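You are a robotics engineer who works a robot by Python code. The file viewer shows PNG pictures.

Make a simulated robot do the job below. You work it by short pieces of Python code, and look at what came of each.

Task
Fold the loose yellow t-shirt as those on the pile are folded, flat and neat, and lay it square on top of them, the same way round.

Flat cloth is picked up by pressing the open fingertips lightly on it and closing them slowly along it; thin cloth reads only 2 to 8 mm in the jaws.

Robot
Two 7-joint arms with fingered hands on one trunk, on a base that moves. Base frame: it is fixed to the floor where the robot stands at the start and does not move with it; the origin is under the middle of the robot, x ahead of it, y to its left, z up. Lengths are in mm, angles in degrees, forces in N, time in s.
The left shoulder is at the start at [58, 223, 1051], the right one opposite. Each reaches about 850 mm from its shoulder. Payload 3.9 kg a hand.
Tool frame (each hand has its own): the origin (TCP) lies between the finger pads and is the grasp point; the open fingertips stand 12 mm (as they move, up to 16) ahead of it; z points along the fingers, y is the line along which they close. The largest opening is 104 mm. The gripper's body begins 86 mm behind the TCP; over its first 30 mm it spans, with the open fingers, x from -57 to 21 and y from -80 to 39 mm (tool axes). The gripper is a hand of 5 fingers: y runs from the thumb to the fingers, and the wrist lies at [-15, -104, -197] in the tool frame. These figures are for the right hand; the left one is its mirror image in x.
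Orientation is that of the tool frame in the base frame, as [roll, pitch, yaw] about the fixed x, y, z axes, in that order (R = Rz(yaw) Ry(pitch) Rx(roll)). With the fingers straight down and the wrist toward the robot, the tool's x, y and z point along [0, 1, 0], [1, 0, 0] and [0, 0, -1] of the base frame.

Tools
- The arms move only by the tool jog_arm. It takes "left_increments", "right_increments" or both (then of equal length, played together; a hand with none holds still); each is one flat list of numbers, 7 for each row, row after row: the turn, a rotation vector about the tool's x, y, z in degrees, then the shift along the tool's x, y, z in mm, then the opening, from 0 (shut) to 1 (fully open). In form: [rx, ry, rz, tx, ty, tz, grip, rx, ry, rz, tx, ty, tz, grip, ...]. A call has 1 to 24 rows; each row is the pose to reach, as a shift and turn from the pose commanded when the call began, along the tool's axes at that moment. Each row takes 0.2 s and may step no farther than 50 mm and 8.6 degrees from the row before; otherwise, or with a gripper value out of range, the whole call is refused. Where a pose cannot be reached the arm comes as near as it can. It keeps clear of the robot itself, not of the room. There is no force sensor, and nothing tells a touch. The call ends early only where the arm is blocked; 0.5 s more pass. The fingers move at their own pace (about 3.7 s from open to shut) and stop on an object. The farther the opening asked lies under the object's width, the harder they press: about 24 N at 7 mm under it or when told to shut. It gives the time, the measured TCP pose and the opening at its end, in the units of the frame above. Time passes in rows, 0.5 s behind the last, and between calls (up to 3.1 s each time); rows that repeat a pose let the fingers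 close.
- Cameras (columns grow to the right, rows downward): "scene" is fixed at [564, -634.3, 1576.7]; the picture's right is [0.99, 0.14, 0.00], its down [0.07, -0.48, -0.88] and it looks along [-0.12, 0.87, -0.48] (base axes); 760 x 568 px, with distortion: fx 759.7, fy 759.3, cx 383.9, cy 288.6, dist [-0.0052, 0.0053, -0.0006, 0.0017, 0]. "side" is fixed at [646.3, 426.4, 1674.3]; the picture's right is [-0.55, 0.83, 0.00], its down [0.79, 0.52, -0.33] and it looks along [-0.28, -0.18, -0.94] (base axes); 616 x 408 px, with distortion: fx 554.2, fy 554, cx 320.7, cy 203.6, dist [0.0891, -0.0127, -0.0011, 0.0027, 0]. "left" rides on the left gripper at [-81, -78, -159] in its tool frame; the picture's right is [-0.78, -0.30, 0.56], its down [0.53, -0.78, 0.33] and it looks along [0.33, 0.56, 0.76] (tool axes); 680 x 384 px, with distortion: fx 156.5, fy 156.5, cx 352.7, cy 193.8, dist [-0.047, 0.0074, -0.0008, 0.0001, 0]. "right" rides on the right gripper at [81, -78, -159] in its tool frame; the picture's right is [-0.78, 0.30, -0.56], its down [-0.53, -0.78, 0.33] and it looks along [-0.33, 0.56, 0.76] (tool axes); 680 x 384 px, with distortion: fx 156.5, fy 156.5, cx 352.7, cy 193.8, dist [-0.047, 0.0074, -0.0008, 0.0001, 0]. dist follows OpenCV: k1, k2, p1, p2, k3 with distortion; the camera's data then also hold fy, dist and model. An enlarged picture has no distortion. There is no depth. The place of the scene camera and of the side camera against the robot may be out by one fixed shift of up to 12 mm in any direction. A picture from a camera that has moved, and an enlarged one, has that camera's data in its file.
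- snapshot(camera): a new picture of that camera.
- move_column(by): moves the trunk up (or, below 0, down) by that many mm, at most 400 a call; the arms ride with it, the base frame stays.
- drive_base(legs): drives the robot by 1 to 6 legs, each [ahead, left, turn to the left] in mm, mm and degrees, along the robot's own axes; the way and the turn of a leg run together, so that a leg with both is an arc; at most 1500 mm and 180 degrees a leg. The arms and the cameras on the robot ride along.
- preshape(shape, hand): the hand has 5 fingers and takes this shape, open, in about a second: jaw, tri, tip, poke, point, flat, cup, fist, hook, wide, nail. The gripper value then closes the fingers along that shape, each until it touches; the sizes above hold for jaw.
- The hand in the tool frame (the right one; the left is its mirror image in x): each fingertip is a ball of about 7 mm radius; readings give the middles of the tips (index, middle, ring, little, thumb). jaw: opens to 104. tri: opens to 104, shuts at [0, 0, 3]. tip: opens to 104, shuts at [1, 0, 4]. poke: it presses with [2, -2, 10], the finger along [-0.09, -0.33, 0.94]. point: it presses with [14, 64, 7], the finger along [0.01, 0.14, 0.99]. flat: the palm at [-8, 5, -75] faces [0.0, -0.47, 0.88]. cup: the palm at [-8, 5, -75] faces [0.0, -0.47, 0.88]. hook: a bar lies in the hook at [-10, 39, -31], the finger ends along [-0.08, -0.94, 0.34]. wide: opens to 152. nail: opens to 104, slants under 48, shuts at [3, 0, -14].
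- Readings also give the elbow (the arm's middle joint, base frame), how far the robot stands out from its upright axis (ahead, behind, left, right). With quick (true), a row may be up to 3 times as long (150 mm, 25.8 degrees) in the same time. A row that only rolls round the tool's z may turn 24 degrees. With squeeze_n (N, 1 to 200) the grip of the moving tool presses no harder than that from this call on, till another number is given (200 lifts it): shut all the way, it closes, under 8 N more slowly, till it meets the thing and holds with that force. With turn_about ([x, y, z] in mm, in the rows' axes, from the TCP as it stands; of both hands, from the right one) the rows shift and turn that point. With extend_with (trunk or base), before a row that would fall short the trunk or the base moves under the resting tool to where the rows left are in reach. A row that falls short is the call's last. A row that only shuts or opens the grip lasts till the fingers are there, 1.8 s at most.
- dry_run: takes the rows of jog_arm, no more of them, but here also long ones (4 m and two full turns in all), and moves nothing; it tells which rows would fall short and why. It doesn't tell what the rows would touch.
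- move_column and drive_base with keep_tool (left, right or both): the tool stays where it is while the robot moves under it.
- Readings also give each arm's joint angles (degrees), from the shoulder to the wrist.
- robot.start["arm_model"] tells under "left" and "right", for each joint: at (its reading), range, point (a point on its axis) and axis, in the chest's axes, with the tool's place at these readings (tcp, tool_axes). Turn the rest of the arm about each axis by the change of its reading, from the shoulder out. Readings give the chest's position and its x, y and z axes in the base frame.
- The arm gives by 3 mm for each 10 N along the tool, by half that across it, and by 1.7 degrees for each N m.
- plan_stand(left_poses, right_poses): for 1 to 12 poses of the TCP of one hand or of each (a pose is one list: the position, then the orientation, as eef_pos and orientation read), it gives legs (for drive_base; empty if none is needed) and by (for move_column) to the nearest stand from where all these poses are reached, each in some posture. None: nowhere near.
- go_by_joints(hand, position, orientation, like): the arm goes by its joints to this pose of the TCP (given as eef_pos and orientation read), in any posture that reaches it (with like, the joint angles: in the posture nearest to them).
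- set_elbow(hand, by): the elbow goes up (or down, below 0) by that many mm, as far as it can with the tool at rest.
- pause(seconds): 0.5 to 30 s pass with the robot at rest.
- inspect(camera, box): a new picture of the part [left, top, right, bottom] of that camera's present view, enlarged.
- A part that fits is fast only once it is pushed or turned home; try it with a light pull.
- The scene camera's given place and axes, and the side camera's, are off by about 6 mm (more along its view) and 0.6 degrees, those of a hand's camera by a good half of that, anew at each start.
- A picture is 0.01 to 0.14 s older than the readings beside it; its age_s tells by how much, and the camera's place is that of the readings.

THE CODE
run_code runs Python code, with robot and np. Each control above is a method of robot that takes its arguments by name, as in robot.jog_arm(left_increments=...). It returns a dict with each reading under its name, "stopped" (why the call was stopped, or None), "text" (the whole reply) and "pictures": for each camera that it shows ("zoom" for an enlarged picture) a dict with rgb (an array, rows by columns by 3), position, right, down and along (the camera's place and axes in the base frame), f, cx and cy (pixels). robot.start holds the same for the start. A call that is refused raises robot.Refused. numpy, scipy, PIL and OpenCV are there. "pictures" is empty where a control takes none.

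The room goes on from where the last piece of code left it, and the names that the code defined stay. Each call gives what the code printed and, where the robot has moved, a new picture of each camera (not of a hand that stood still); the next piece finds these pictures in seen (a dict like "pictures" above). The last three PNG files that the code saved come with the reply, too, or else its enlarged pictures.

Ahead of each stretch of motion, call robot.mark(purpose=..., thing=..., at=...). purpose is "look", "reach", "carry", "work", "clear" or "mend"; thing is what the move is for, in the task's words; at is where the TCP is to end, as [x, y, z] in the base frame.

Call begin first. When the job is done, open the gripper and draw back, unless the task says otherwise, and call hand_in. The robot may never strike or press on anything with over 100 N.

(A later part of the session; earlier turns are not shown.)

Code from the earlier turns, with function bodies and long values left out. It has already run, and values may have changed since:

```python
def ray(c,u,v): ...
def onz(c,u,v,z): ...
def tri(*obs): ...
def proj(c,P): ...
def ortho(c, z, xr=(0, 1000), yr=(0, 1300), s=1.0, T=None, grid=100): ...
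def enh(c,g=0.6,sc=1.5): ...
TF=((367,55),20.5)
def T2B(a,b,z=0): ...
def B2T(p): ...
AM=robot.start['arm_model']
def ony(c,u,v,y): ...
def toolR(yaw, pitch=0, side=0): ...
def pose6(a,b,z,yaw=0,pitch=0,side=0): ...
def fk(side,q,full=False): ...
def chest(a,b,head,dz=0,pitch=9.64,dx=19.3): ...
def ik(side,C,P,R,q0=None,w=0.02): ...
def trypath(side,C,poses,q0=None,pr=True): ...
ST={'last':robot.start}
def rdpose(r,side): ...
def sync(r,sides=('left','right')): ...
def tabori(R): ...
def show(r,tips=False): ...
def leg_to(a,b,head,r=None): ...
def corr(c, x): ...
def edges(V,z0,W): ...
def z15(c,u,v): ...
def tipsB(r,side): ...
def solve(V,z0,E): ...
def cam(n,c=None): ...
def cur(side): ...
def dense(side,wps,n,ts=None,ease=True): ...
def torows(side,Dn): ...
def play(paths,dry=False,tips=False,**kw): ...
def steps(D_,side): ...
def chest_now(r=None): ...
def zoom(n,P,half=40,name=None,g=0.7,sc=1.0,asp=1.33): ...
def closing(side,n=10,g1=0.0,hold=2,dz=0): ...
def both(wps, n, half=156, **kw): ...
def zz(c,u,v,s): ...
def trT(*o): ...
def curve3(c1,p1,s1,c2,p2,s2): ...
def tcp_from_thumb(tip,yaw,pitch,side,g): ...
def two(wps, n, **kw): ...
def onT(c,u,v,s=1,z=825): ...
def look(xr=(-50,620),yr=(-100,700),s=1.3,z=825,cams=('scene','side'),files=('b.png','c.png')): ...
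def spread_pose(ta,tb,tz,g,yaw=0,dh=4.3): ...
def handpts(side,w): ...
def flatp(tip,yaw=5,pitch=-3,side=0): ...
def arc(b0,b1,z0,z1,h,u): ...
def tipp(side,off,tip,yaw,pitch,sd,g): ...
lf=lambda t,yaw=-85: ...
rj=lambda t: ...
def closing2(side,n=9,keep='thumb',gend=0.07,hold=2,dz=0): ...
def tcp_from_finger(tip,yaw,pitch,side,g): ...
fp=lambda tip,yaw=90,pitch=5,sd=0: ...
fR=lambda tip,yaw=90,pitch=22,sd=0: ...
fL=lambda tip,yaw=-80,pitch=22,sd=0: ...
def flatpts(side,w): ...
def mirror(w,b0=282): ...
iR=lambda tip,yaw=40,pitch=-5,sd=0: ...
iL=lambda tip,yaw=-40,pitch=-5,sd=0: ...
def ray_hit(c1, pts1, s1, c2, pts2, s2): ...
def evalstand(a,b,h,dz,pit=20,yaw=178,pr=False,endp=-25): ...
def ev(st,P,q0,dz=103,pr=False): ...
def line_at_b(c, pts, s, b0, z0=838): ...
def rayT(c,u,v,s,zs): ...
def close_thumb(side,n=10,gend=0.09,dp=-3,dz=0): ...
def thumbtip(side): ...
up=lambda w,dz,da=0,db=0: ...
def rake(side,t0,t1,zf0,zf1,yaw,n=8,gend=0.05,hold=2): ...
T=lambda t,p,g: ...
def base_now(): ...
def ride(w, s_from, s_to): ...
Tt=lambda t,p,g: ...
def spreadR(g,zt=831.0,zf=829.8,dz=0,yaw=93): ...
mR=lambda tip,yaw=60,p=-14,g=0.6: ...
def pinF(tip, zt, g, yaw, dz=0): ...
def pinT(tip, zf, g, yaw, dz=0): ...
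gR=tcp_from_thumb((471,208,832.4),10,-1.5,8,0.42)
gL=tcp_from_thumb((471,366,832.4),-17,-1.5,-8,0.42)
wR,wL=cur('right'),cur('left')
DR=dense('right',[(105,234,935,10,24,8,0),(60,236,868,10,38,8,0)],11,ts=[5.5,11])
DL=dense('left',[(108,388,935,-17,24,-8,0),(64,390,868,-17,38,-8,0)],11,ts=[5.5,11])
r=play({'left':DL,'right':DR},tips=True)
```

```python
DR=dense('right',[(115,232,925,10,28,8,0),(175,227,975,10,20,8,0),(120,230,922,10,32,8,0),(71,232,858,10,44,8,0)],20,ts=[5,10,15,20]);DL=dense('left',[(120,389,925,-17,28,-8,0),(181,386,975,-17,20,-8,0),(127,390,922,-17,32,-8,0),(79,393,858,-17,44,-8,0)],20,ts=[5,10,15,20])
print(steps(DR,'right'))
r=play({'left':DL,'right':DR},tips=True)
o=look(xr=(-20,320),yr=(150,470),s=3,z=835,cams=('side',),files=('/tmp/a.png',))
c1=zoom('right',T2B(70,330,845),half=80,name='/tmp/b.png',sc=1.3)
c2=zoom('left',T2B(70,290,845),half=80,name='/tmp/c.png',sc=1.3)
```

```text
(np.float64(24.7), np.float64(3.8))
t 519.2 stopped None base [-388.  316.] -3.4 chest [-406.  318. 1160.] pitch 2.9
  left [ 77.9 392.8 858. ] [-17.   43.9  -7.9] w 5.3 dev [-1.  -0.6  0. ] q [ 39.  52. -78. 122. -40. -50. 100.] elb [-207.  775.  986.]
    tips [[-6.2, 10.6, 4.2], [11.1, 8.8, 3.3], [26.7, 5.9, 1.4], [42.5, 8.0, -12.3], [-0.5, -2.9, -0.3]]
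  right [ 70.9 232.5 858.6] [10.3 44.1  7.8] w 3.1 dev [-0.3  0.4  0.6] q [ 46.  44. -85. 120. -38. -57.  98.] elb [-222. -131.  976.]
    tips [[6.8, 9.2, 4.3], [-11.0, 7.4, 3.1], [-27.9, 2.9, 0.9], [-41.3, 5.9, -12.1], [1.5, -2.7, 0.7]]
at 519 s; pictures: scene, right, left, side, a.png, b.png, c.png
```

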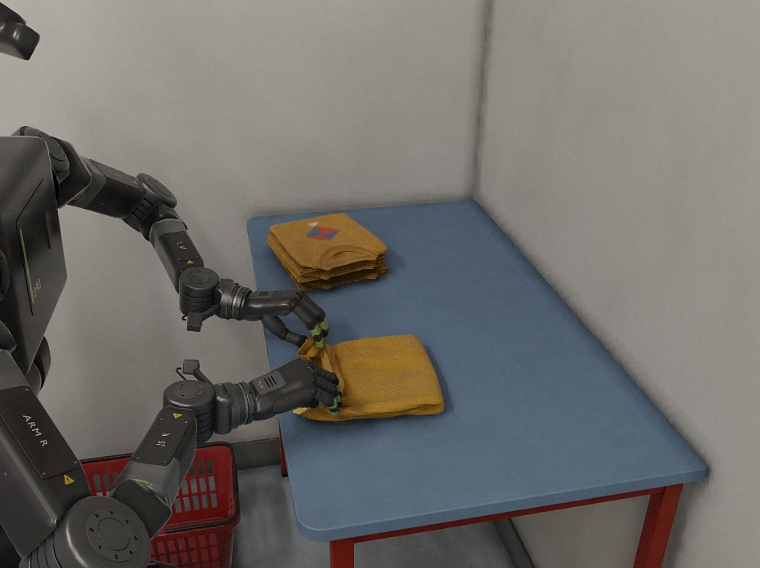

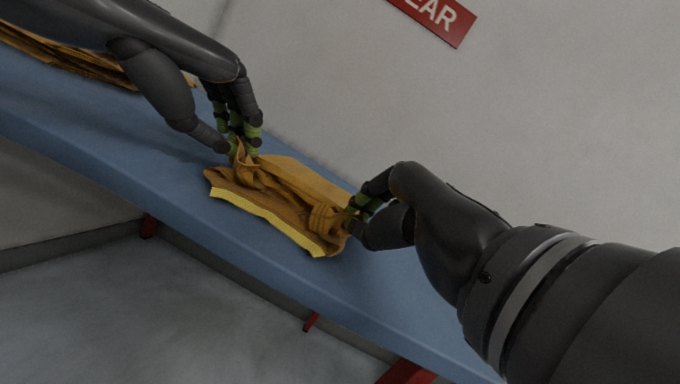

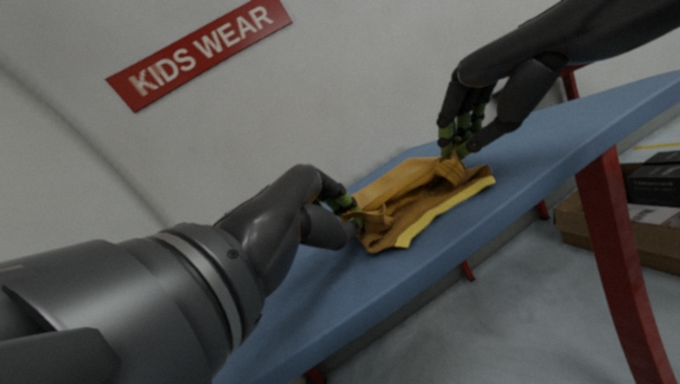

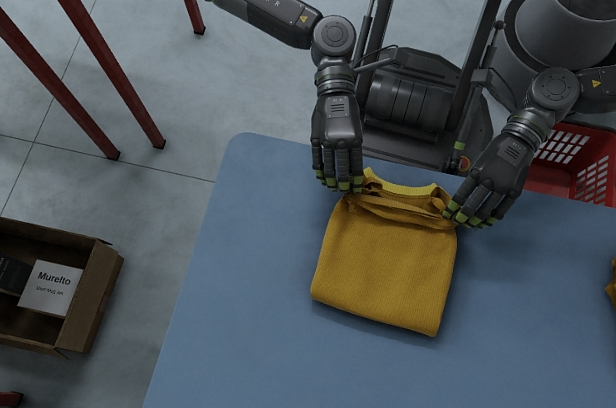

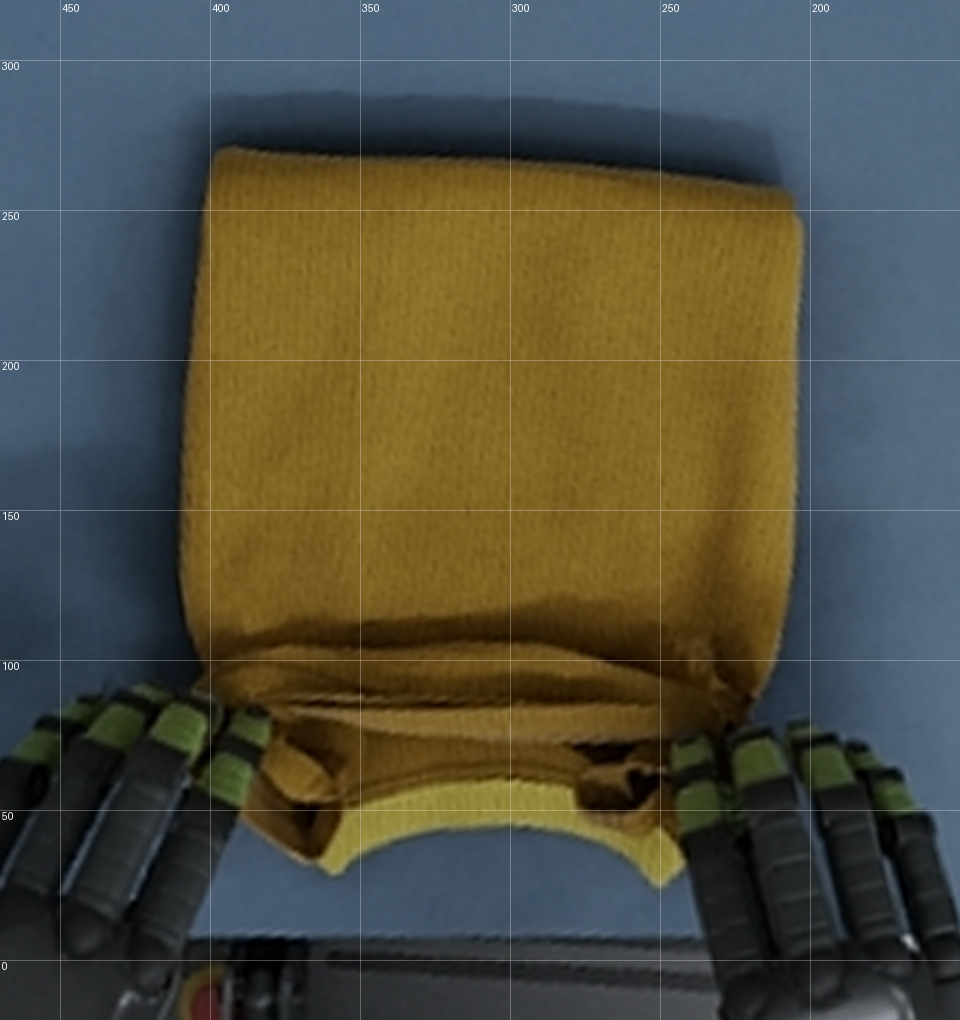

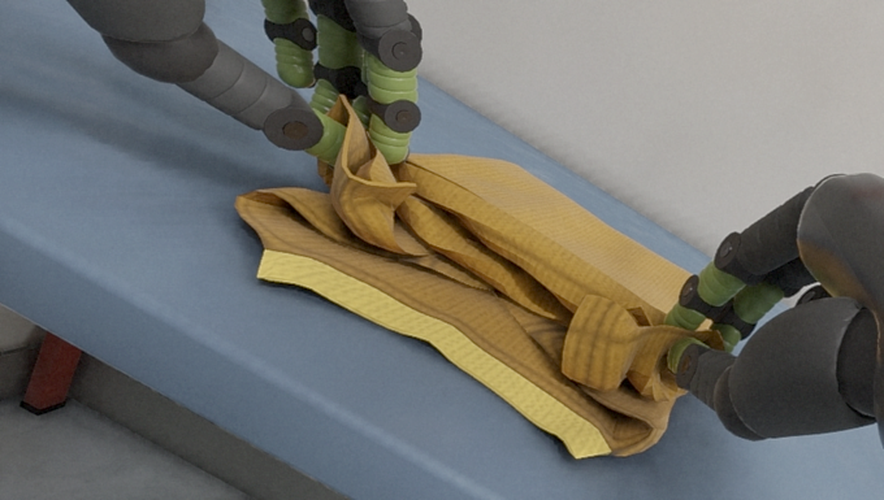

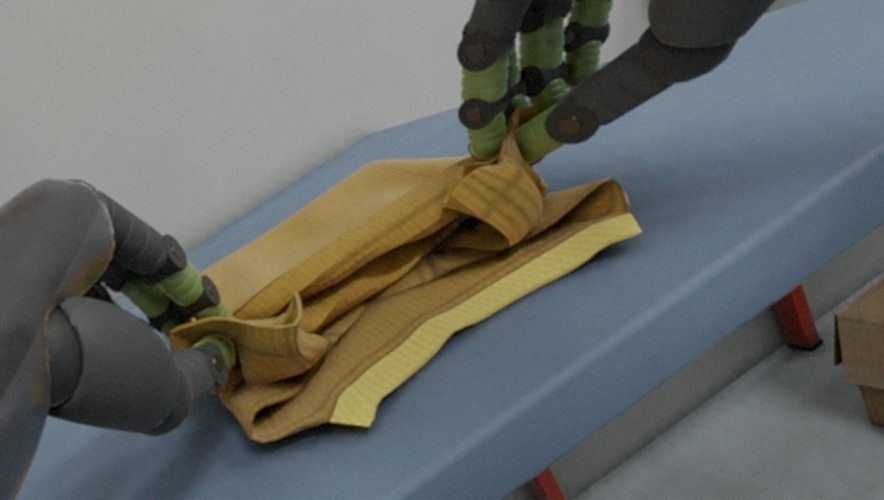

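```python
DR=dense('right',[(60,233,853,10,44,8,0)],3);DL=dense('left',[(68,394,853,-17,44,-8,0)],3)
r=play({'left':DL,'right':DR})
tR,tL=thumbtip('right'),thumbtip('left');print(tR,tL)
wR=[tcp_from_thumb(tR+[-2,0,1],10,44,8,0.16),tcp_from_thumb(tR+[-22,-3,2],10,44,8,0.30),tcp_from_thumb(tR+[-42,-6,10],10,40,8,0.36),tcp_from_thumb(tR+[-25,-4,55],10,22,8,0.36)]
wL=[tcp_from_thumb(tL+[-2,0,1],-17,44,-8,0.16),tcp_from_thumb(tL+[-22,4,2],-17,44,-8,0.30),tcp_from_thumb(tL+[-42,8,10],-17,40,-8,0.36),tcp_from_thumb(tL+[-25,4,55],-17,22,-8,0.36)]
DR=dense('right',wR,15,ts=[3,6.5,9.5,15],ease=False);DL=dense('left',wL,15,ts=[3,6.5,9.5,15],ease=False)
robot.mark(purpose='clear',thing='hem of the yellow t-shirt',at=[float(x) for x in T2B(*wR[-1][:3])])
r=play({'left':DL,'right':DR},tips=True)
cS=zoom('side',T2B(140,310,835),half=85,sc=1)
ortho(cS,836,xr=(-10,290),yr=(170,450),s=3.2,T=TF,grid=50).save('/tmp/a.png')
c1=zoom('right',T2B(70,320,840),half=70,name='/tmp/b.png',sc=1.3)
c2=zoom('left',T2B(70,305,840),half=70,name='/tmp/c.png',sc=1.3)
```

```text
t 520.6 stopped None base [-388.  316.] -3.4 chest [-406.  318. 1160.] pitch 2.9
  left [ 67.  394.2 853.3] [-17.   43.9  -7.8] w 5.3 dev [-1.  -0.2  0.3] q [ 38.  52. -78. 123. -42. -51. 100.] elb [-213.  777.  983.]
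  right [ 60.1 233.5 853.3] [10.3 44.1  7.8] w 3.1 dev [-0.1  0.5  0.3] q [ 44.  44. -86. 121. -40. -58.  99.] elb [-227. -131.  972.]
[ 56.6467548  232.83269261 845.65304452] [ 64.69213902 394.5747181  845.65304452]
t 524.1 stopped None base [-388.  316.] -3.4 chest [-405.  318. 1159.] pitch 3.0
  left [ 62.1 392.1 913.2] [-16.8  21.8  -8.1] w 34.7 dev [ 0.2 -0.1 -0. ] q [ 60.  53. -77. 133.  14. -63.  77.] elb [-157.  776. 1046.]
    tips [[-6.1, 25.4, 4.0], [10.7, 25.9, 3.1], [27.4, 26.4, 1.0], [42.7, 27.6, -11.8], [-0.8, -25.9, 3.4]]
  right [ 55.2 233.2 913.8] [10.2 22.   8. ] w 37.0 dev [0.3 1.  0.6] q [ 63.  44. -80. 130.  12. -70.  79.] elb [-174. -132. 1035.]
    tips [[6.2, 24.7, 3.2], [-11.1, 26.3, 4.4], [-27.8, 25.8, 0.1], [-43.4, 27.8, -12.6], [0.0, -26.2, 3.3]]
at 524 s; pictures: scene, right, left, side, a.png, b.png, c.png
```

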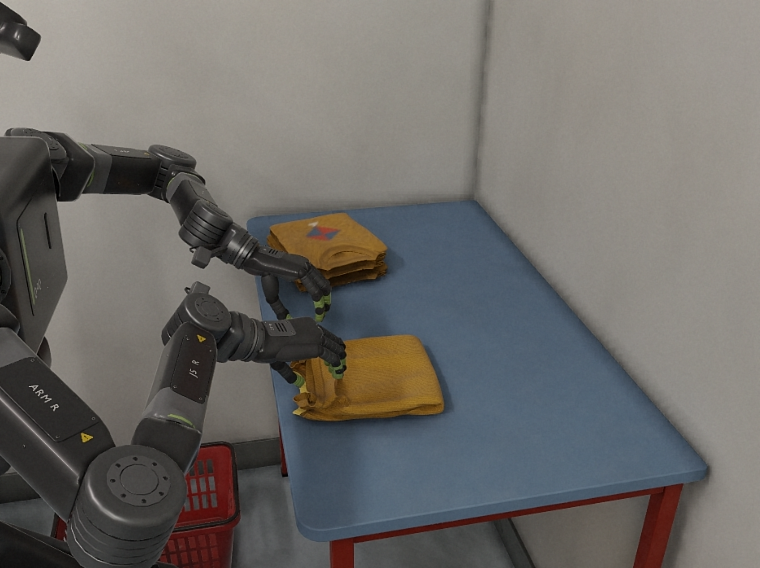

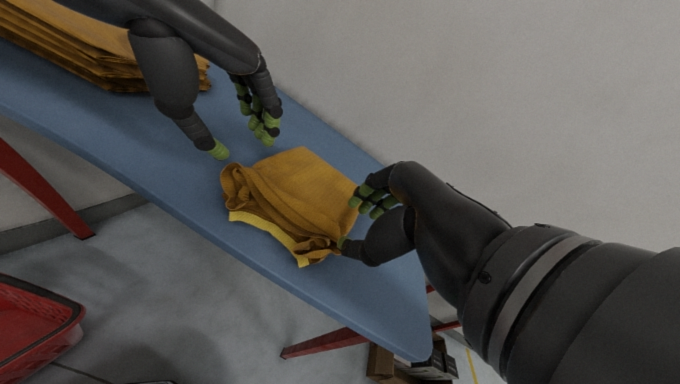

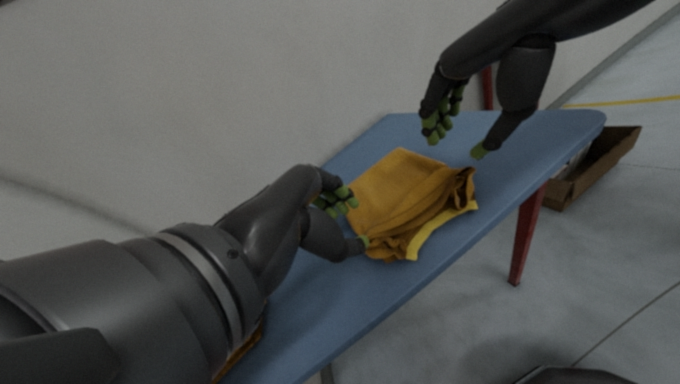

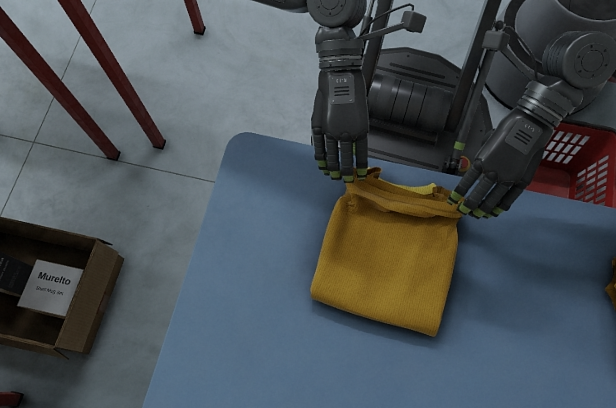

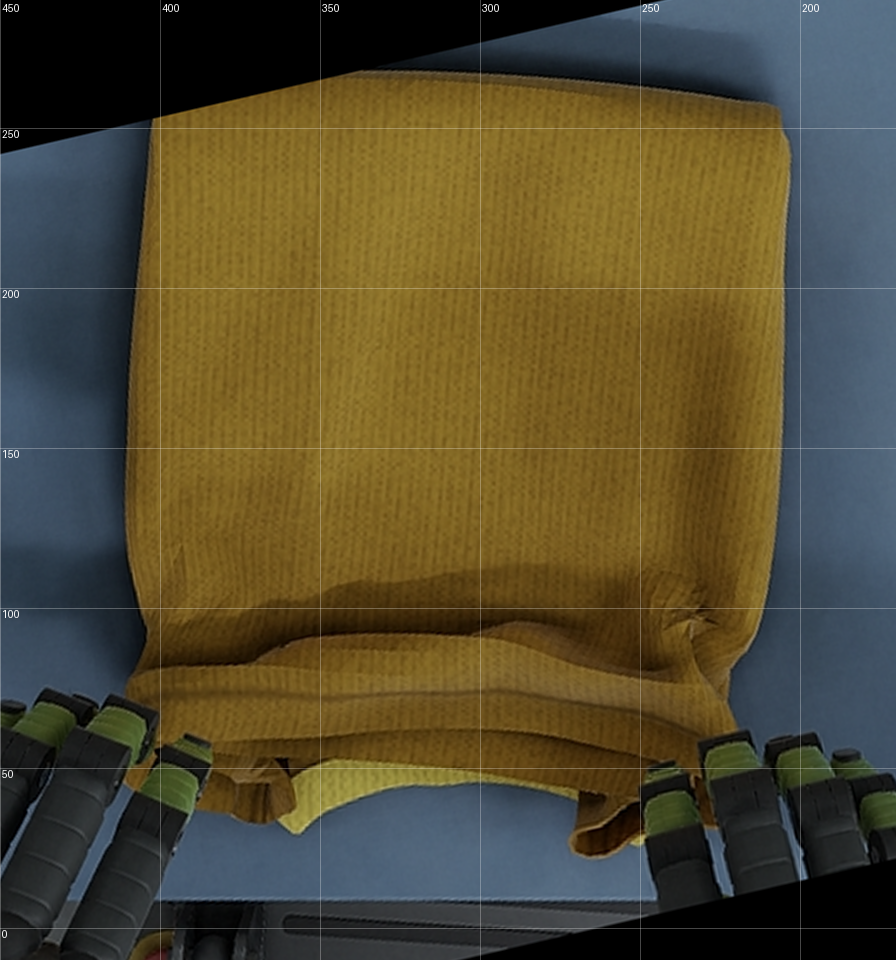

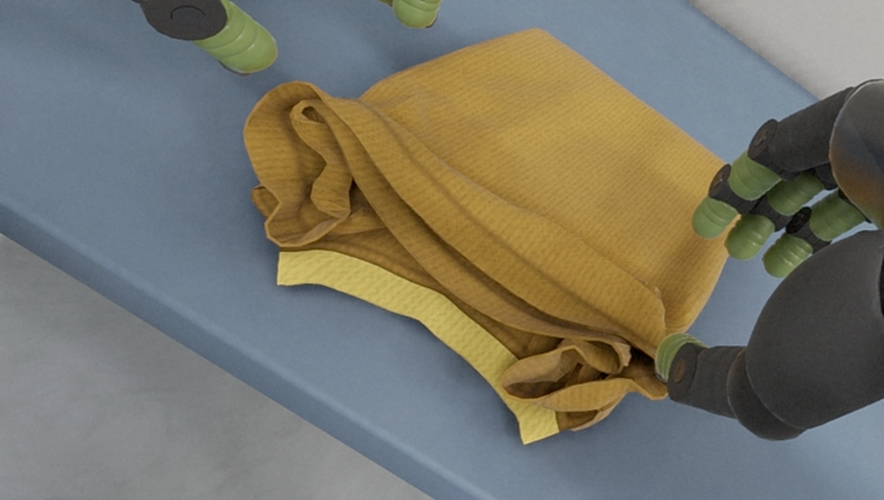

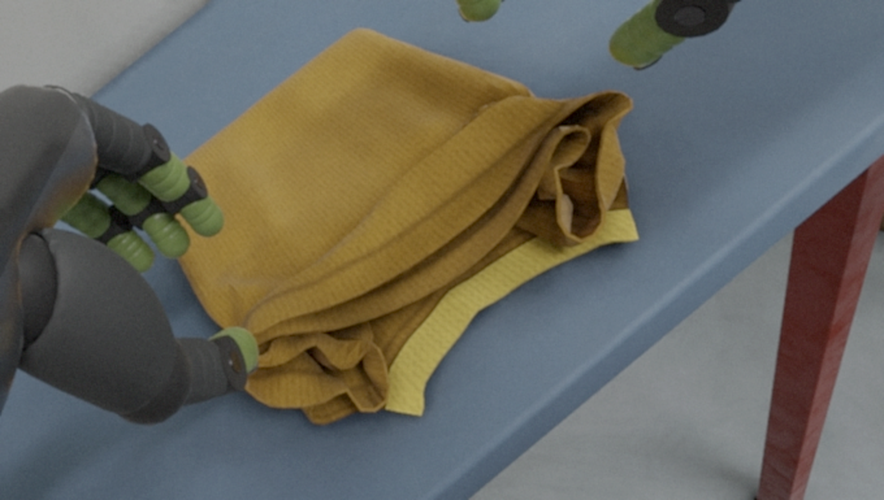

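```python
def pinF2(tip,zt,g,yaw,sd):
    p=np.degrees(np.arcsin((tip[2]-zt+1.2)/(104*g+15)));return tcp_from_finger(tip,yaw,p,sd,g)
fR_=(142,250,837);fL_=(150,372,837)
R0=pinF2(fR_,842,0.11,8,10);L0=pinF2(fL_,842,0.11,-15,-10)
print(handpts('right',R0));print(handpts('left',L0))
DR=dense('right',[up(R0,45,-6),R0],13,ts=[8,13]);DL=dense('left',[up(L0,45,-6),L0],13,ts=[8,13])
print(steps(DR,'right'),steps(DL,'left'))
r=play({'left':DL,'right':DR},dry=True)
```

```text
{'index': array([141., 256., 838.]), 'middle': array([143., 239., 835.]), 'ring': array([146., 222., 836.]), 'little': array([151., 206., 845.]), 'thumb': array([116., 246., 841.]), 'midDIP': array([160., 239., 846.]), 'litPIP': array([166., 199., 865.]), 'midPIP': array([176., 237., 872.]), 'thumbIP': array([106., 241., 863.]), 'thumbMP': array([ 99., 234., 897.]), 'cam': array([  70.,  292., 1023.]), 'wrist': array([  62.,  189., 1047.])}
{'index': array([149., 366., 838.]), 'middle': array([152., 382., 835.]), 'ring': array([157., 399., 836.]), 'little': array([165., 415., 845.]), 'thumb': array([125., 379., 841.]), 'midDIP': array([169., 380., 846.]), 'litPIP': array([180., 420., 865.]), 'midPIP': array([186., 381., 872.]), 'thumbIP': array([115., 385., 863.]), 'thumbMP': array([109., 393., 897.]), 'cam': array([  74.,  339., 1023.]), 'wrist': array([  78.,  443., 1047.])}
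(np.float64(12.1), np.float64(5.3)) (np.float64(12.3), np.float64(5.3))
every row is in reach
left fingertips at the last pose, as now bent (base frame): [[389.0, 451.0, 836.0], [388.0, 468.0, 833.0], [387.0, 484.0, 833.0], [388.0, 502.0, 843.0], [338.0, 452.0, 844.0]]
right fingertips at the last pose, as now bent (base frame): [[420.0, 350.0, 836.0], [428.0, 336.0, 833.0], [437.0, 320.0, 834.0], [448.0, 307.0, 843.0], [378.0, 320.0, 843.0]]
at 524 s; pictures: scene, side
```

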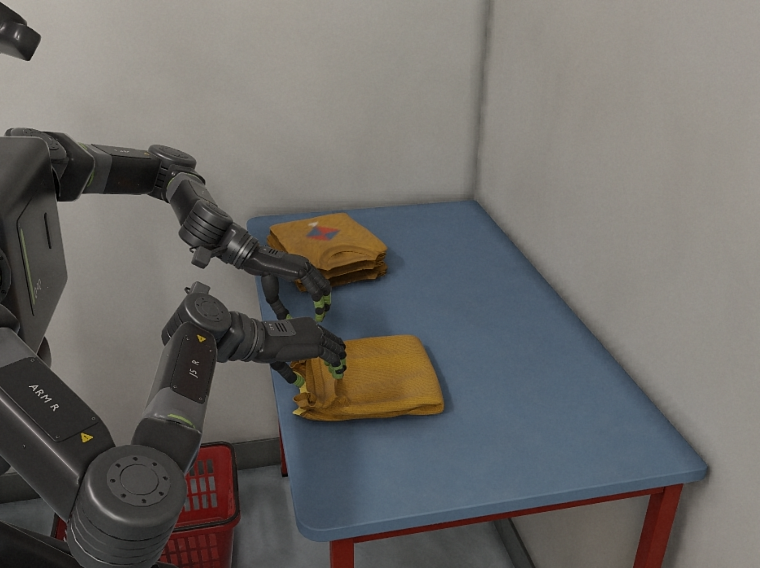

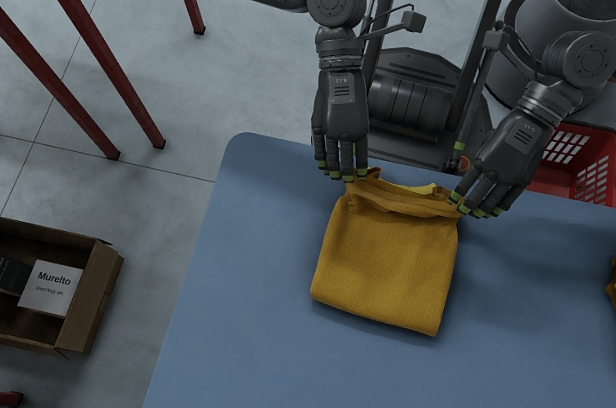

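```python
fR_=(142,247,837.5);fL_=(150,376,837.5)
R0=pinF2(fR_,842,0.11,8,12);L0=pinF2(fL_,842,0.11,-15,-12)
print(handpts('right',R0)['cam'],handpts('left',L0)['cam'])
DR=dense('right',[up(R0,45,-6),R0],13,ts=[8,13]);DL=dense('left',[up(L0,45,-6),L0],13,ts=[8,13])
robot.mark(purpose='work',thing='hem of the yellow t-shirt (smooth it)',at=[float(x) for x in T2B(*pinF2(fR_,838,0.98,8,12)[:3])])
r=play({'left':DL,'right':DR})
gs=np.linspace(0.11,0.99,20)[1:];zs=np.interp(gs,[0.11,0.5,1],[842,840,838])
DR=np.array([pinF2(fR_,z,g,8,12) for g,z in zip(gs,zs)]);DL=np.array([pinF2(fL_,z,g,-15,-12) for g,z in zip(gs,zs)])
DR=np.vstack([DR,[DR[-1]],[up(DR[-1],d) for d in (4,14,30,45)]]);DL=np.vstack([DL,[DL[-1]],[up(DL[-1],d) for d in (4,14,30,45)]])
r=play({'left':DL,'right':DR},tips=True)
cS=zoom('scene',T2B(110,300,835),half=70,name='/tmp/a.png',sc=1.3)
c1=zoom('right',T2B(70,320,840),half=70,name='/tmp/b.png',sc=1.3)
c2=zoom('left',T2B(70,305,840),half=70,name='/tmp/c.png',sc=1.3)
```

```text
[  68.  282. 1023.] [  72.  350. 1023.]
t 527.3 stopped None base [-388.  316.] -3.4 chest [-405.  318. 1161.] pitch 2.9
  left [138.6 379.6 844.7] [-15.3  -7.1 -12.1] w 12.3 dev [ 0.8 -0.2  2. ] q [ 71.  38. -80.  96.  56. -60.  54.] elb [ -91.  709. 1061.]
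  right [130.3 244.6 843.9] [ 8.3 -6.9 11.9] w 10.9 dev [0.7 0.3 1.2] q [ 70.  30. -78.  94.  52. -64.  59.] elb [-117.  -70. 1048.]
t 532.5 stopped None base [-388.  316.] -3.4 chest [-405.  318. 1160.] pitch 2.9
  left [ 92.8 392.2 886.1] [-15.2   0.2 -11.9] w 103.6 dev [-0.4  0.1  0.3] q [ 70.  47. -77. 115.  48. -63.  64.] elb [-119.  749. 1069.]
    tips [[-5.4, 58.2, 2.5], [11.3, 59.1, 4.1], [28.2, 58.6, 0.0], [42.8, 57.1, -18.8], [0.5, -58.3, 2.4]]
  right [ 83.8 238.1 886.3] [ 8.   0.2 12. ] w 101.6 dev [0.1 0.1 0.5] q [ 70.  38. -78. 113.  44. -68.  70.] elb [-139. -107. 1058.]
    tips [[6.7, 58.5, 3.0], [-10.9, 59.0, 3.9], [-28.0, 58.7, 0.0], [-42.2, 54.2, -17.5], [-0.3, -58.2, 2.1]]
at 533 s; pictures: scene, right, left, side, a.png, b.png, c.png
```

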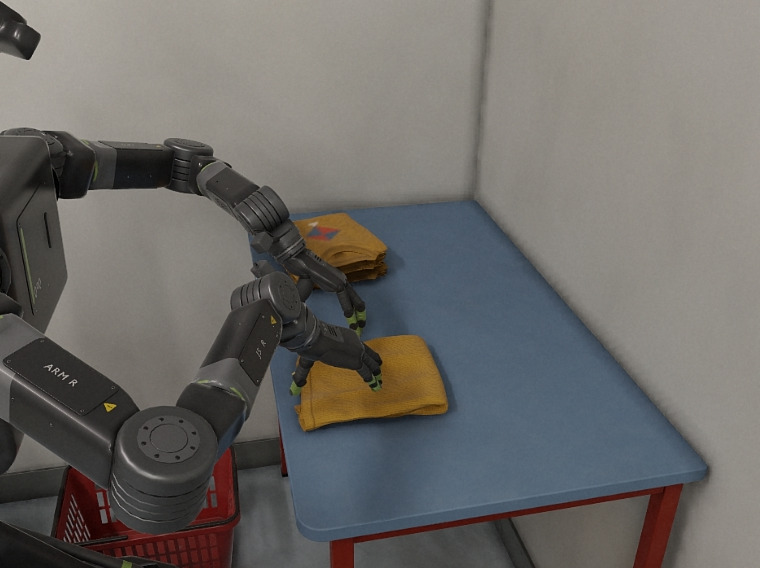

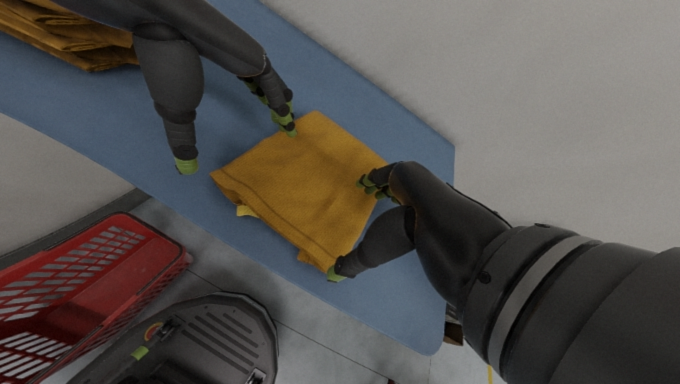

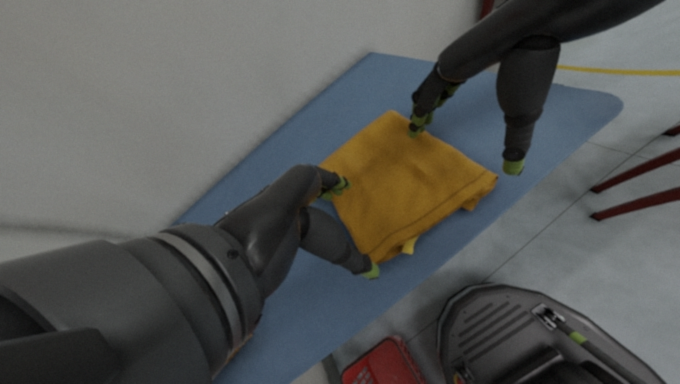

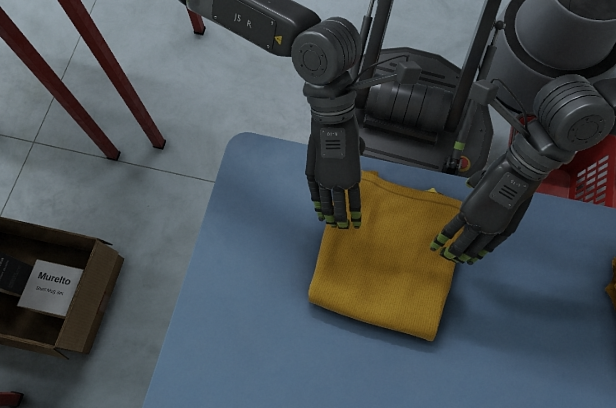

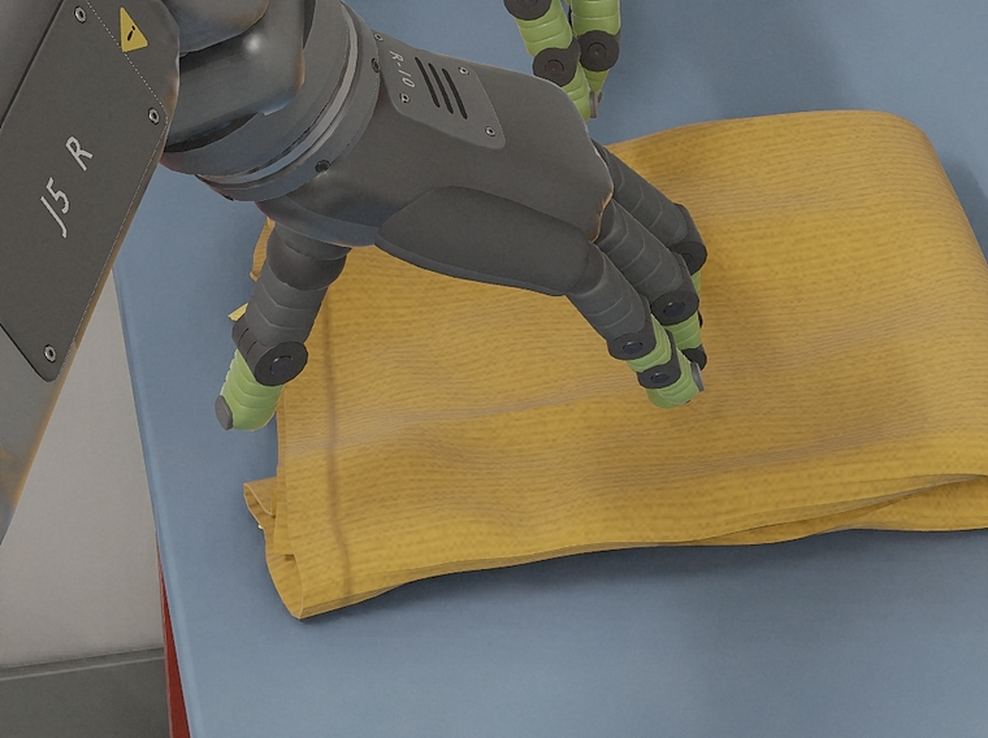

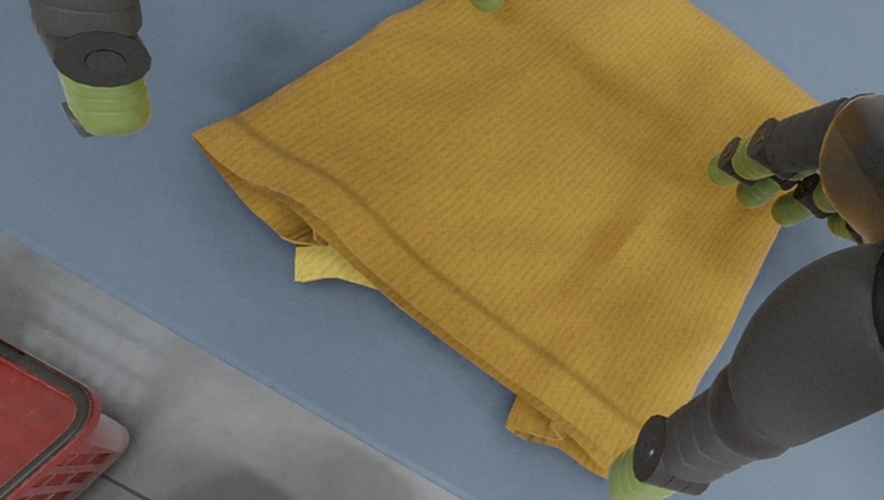

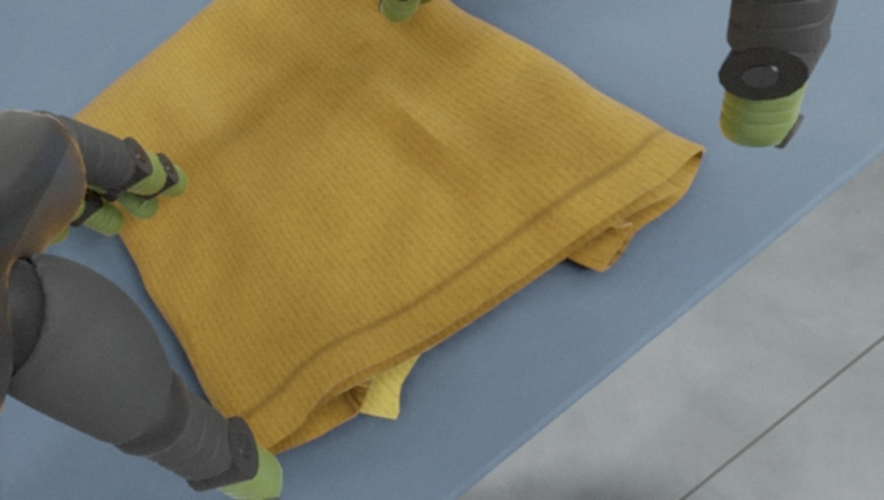

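```python
o=look(xr=(-10,300),yr=(170,460),s=3.2,z=834,cams=('right','left','side'),files=('/tmp/a.png','/tmp/b.png','/tmp/c.png'))
print('hem L',trT(zz(c1,193,133,1.3),zz(c2,272,452,1.3)))
print('hem R',trT(zz(c2,704,152,1.3),zz(cS,300,618,1.3)))
print('collar L',trT(zz(c1,296,282,1.3),zz(c2,398,419,1.3)))
print('flap R',trT(zz(c1,508,428,1.3),zz(c2,605,270,1.3)))
```

```text
hem L (array([ 46. , 401.3, 864.1]), [1.9, 1.9])
hem R (array([ 35.5, 202.6, 827.7]), [0.1, 0.1])
collar L (array([ 32.2, 359.8, 823.6]), [0.0, 0.0])
flap R (array([ 26.5, 263.8, 828.1]), [0.4, 0.4])
at 533 s; pictures: a.png, b.png, c.png
```

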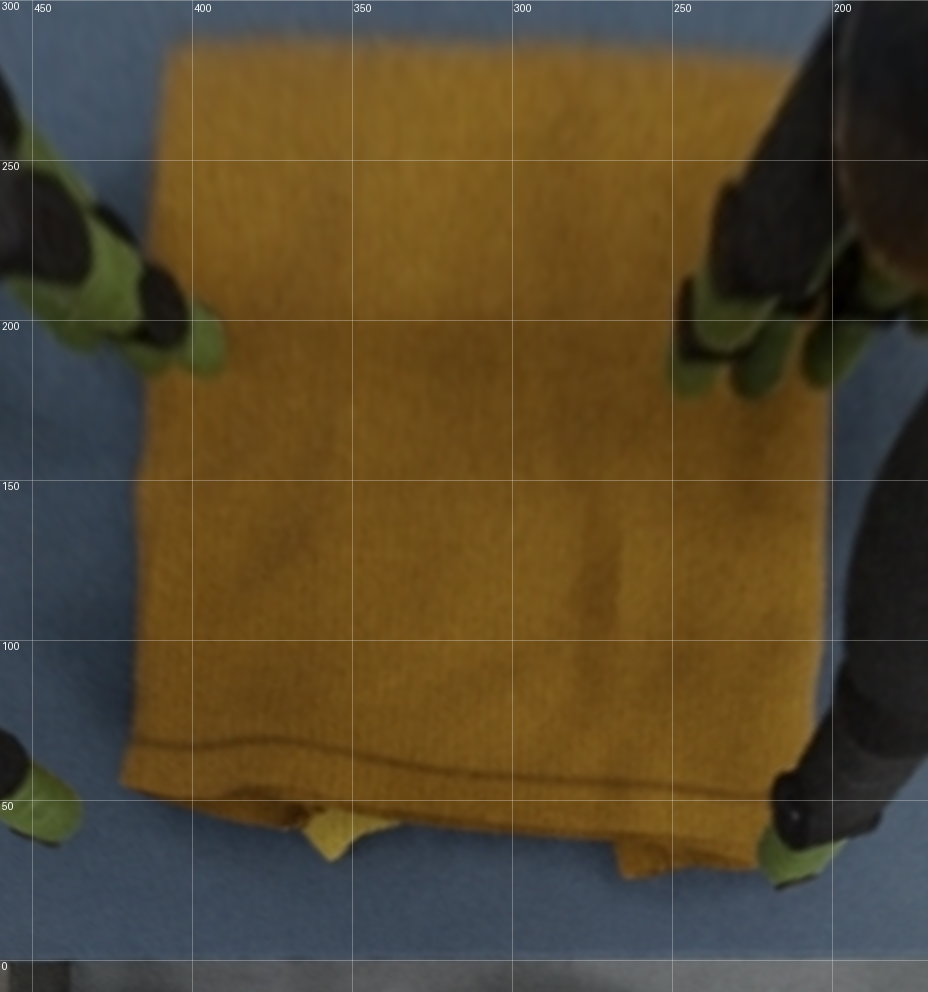

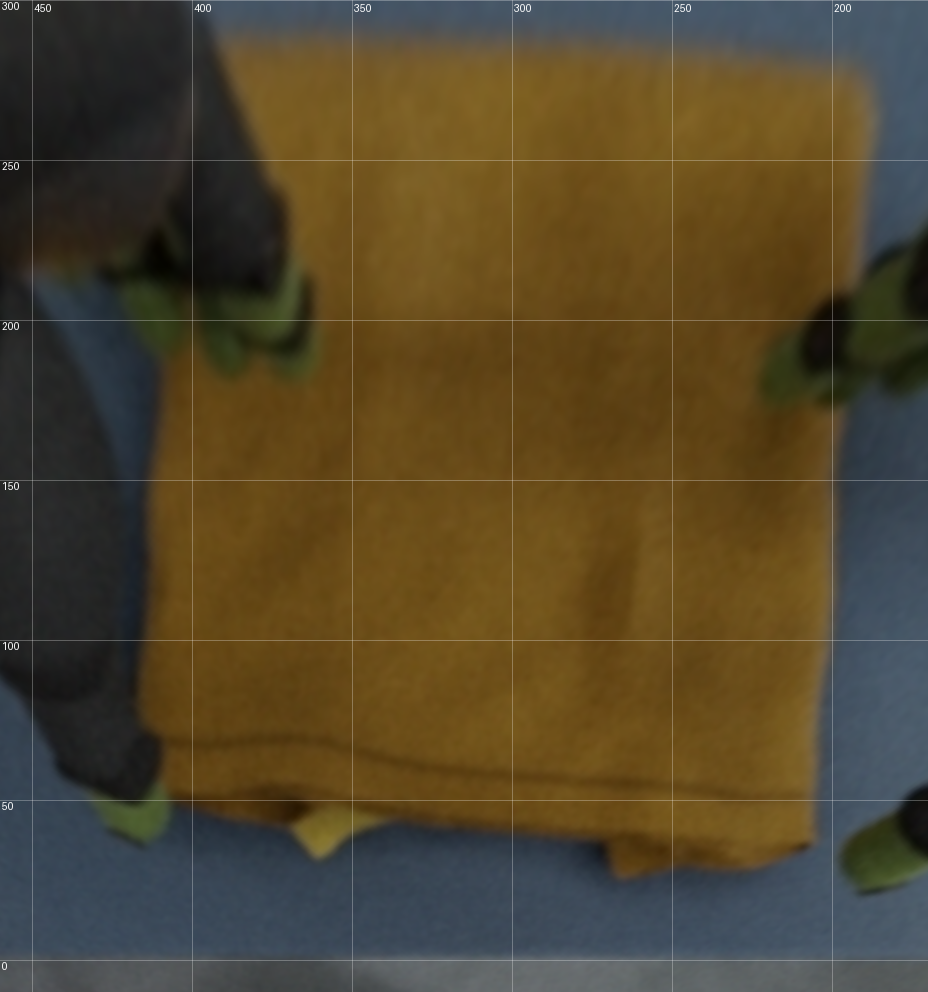

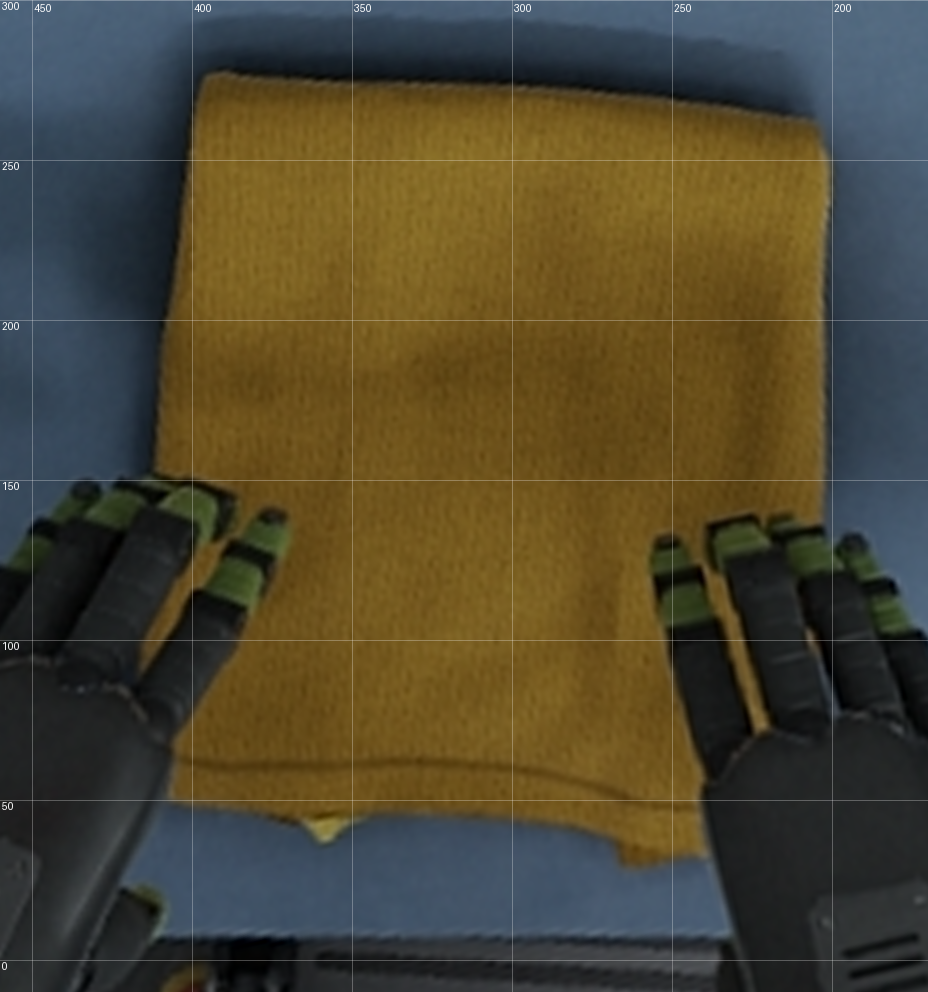

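```python
def ev2(side,st,P,q0,dz=103,pr=False):
    C=chest(*st,dz,3,-14);q=np.array(q0,float);worst=0;mar=99;j=None;m=AM[side];lo_,hi_=np.array(m['range']).T
    for p in P:
        q,e,er,pts=ik(side,C,T2B(*p[:3]),toolR(*p[3:6]),q);worst=max(worst,e+er);mm=np.minimum(q-lo_,hi_-q)
        if mm.min()<mar: mar=mm.min();j=int(mm.argmin())+1
        if pr: print(side,np.round(p[:6]),round(e),round(er),q.round(),'elb',B2T(pts[3]).round(),'wr',B2T(pts[5]).round())
    return round(float(worst),1),round(float(mar)),j,q
qL=ST['last']['left_joint angles'];qR=ST['last']['right_joint angles']
for st in [(-190,290,-50),(-190,330,-60),(-200,300,-65),(-180,350,-55),(-230,250,-45)]:
    PR=[(98,0,900,-90,-15,12),(98,-5,825,-90,-33,12),(98,12,838,-90,-5,12),(98,120,1000,-90,0,12),(98,170,1130,-90,5,12)]
    PL=[(242,p[1],p[2],-90,p[4],-12) for p in PR]
    print(st,ev2('right',st,PR,qR)[:3],ev2('left',st,PL,qL)[:3])
st=(-190,330,-60)
ev2('right',st,PR,qR,pr=True);ev2('left',st,PL,qL,pr=True)
```

```text
(-190, 290, -50) (0.0, 0, 6) (0.0, 26, 4)
(-190, 330, -60) (0.0, 0, 6) (0.0, 23, 4)
(-200, 300, -65) (8.9, 0, 2) (0.0, 18, 4)
(-180, 350, -55) (0.0, 0, 6) (0.0, 26, 4)
(-230, 250, -45) (5.9, 0, 6) (0.0, 31, 6)
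right [ 98   0 900 -90 -15  12] 0 0 [  71.    4.  -75.   99.   44. -106.  117.] elb [-225.  -72. 1039.] wr [  42.   52. 1110.]
right [ 98  -5 825 -90 -33  12] 0 0 [ 62.   8. -71.  88.  52. -92. 107.] elb [-254.  -63.  994.] wr [  42.  -21. 1041.]
right [ 98  12 838 -90  -5  12] 0 0 [  66.    2.  -85.   98.   30. -105.  122.] elb [-218.  -52. 1008.] wr [  42.  100. 1036.]
right [  98  120 1000  -90    0   12] 0 0 [  99.  -14.  -88.  105.   66. -115.  146.] elb [-131.  -24. 1191.] wr [  42.  224. 1190.]
right [  98  170 1130  -90    5   12] 0 0 [ 125.  -20.  -79.   96.   87. -115.  145.] elb [-133.   44. 1323.] wr [  42.  291. 1310.]
left [242   0 900 -90 -15 -12] 0 0 [ 72.  50. -68.  92.  83. -72.  14.] elb [ 326.  352. 1085.] wr [ 298.   52. 1110.]
left [242  -5 825 -90 -33 -12] 0 0 [ 72.  36. -75.  71.  83. -82.   9.] elb [ 296.  281. 1064.] wr [ 298.  -21. 1041.]
left [242  12 838 -90  -5 -12] 0 0 [ 61.  56. -68.  98.  78. -53.  11.] elb [ 326.  400. 1059.] wr [ 298.  100. 1036.]
left [ 242  120 1000  -90    0  -12] 0 0 [ 69.  81. -58. 121.  96. -61.  12.] elb [ 325.  522. 1142.] wr [ 298.  225. 1190.]
left [ 242  170 1130  -90    5  -12] 0 0 [ 81.  88. -46. 121. 112. -74.  11.] elb [ 311.  558. 1167.] wr [ 298.  291. 1310.]
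at 533 s; pictures: none, as the robot has not moved
```

```python
def pair(c,yaw,pitch,half=72,sd=12,toe=0,g=0):
    n=np.array([-np.sin(np.radians(yaw)),np.cos(np.radians(yaw))]);c=np.array(c,float)
    return [*(c[:2]-half*n),c[2],yaw+toe,pitch,sd,g],[*(c[:2]+half*n),c[2],yaw-toe,pitch,-sd,g]
pick=[((170,0,900),-90,-15),((170,-5,825),-90,-33),((170,12,838),-90,-5),((170,30,930),-90,-8),((168,55,1020),-84,-8),((165,60,1090),-72,-6),((150,70,1150),-55,0)]
for st in [(-190,290,-50),(-190,330,-60),(-190,360,-60),(-175,340,-55),(-200,340,-55)]:
    PP=[pair(*p) for p in pick]
    print(st,ev2('right',st,[p[0] for p in PP],qR)[:3],ev2('left',st,[p[1] for p in PP],qL)[:3])
u=np.array([np.cos(np.radians(103.5)),np.sin(np.radians(103.5))]);F=np.array([133,886.])
lay=[((*(F-u*s),z),103.5,p) for s,z,p in [(0,1150,0),(0,1105,5),(60,1070,15),(130,1010,30),(190,930,42),(205,900,45),(250,905,45)]]
for st in [(-180,360,78),(-180,360,70),(-170,370,85),(-190,370,75),(-170,375,72)]:
    PP=[pair(*p) for p in lay]
    print(st,ev2('right',st,[p[0] for p in PP],qR)[:3],ev2('left',st,[p[1] for p in PP],qL)[:3])
st=(-180,370,78)
ev2('right',st,[p[0] for p in PP],qR,pr=True);ev2('left',st,[p[1] for p in PP],qL,pr=True)
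```

```text
(-190, 290, -50) (0.0, 0, 6) (0.0, 19, 4)
(-190, 330, -60) (0.0, 0, 6) (0.0, 17, 4)
(-190, 360, -60) (0.0, 0, 6) (0.0, 18, 6)
(-175, 340, -55) (0.0, 0, 6) (0.0, 19, 6)
(-200, 340, -55) (0.0, 0, 6) (0.0, 20, 6)
(-180, 360, 78) (32.2, 0, 3) (36.1, 0, 2)
(-180, 360, 70) (0.0, 28, 6) (61.2, 0, 2)
(-170, 370, 85) (0.0, 1, 3) (38.8, 0, 2)
(-190, 370, 75) (0.0, 27, 6) (42.2, 0, 2)
(-170, 375, 72) (0.0, 27, 6) (67.4, 0, 2)
right [ 203.  903. 1150.  104.    0.   12.] 0 0 [ 93.  40. -51.  65.  85. -88.   2.] elb [ 293.  562. 1172.] wr [ 282.  814. 1340.]
right [ 203.  903. 1105.  104.    5.   12.] 0 0 [ 84.  45. -49.  74.  85. -79.   2.] elb [ 312.  537. 1134.] wr [ 285.  799. 1285.]
right [ 217.  844. 1070.  104.   15.   12.] 0 0 [ 69.  63. -44.  96.  91. -62.   3.] elb [ 356.  439. 1104.] wr [ 306.  712. 1226.]
right [ 233.  776. 1010.  104.   30.   12.] 0 0 [ 51.  87. -53. 111. 119. -22. -24.] elb [ 371.  310. 1146.] wr [ 331.  609. 1122.]
right [247. 718. 930. 104.  42.  12.] 10 3 [ 131.  105. -147.  114.  164.  -18.  -87.] elb [ 348.  235. 1099.] wr [ 346.  527. 1019.]
right [251. 703. 900. 104.  45.  12.] 22 6 [ 129.  109. -147.  114.  164.  -20.  -92.] elb [ 337.  214. 1086.] wr [349. 504. 999.]
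right [261. 660. 905. 104.  45.  12.] 4 1 [ 130.  118. -147.  112.  164.  -30.  -97.] elb [ 310.  182. 1056.] wr [363. 468. 972.]
left [  63.  869. 1150.  104.    0.  -12.] 0 0 [ 105.  -11.  -71.   63.   54. -104.   94.] elb [-249.  727. 1233.] wr [  33.  755. 1340.]
left [  63.  869. 1105.  104.    5.  -12.] 0 0 [ 101.   -9.  -76.   71.   49. -102.   99.] elb [-256.  735. 1208.] wr [  37.  739. 1285.]
left [  77.  811. 1070.  104.   15.  -12.] 0 0 [  99.  -13.  -83.   82.   42. -109.  112.] elb [-234.  726. 1192.] wr [  58.  652. 1226.]
left [  93.  743. 1010.  104.   30.  -12.] 4 2 [  99.  -23. -100.   89.   38. -115.  128.] elb [-187.  696. 1186.] wr [  74.  554. 1125.]
left [107. 684. 930. 104.  42. -12.] 17 5 [  42.  -23.  -90.   87.  -45. -115.   89.] elb [-209.  592.  932.] wr [ 65. 480. 995.]
left [111. 670. 900. 104.  45. -12.] 18 6 [  33.  -23.  -90.   82.  -57. -109.   88.] elb [-218.  552.  903.] wr [ 66. 461. 955.]
left [121. 626. 905. 104.  45. -12.] 29 9 [  23.  -23.  -90.   85.  -68. -104.   85.] elb [-228.  507.  882.] wr [ 54. 421. 952.]
at 533 s; pictures: none, as the robot has not moved
```

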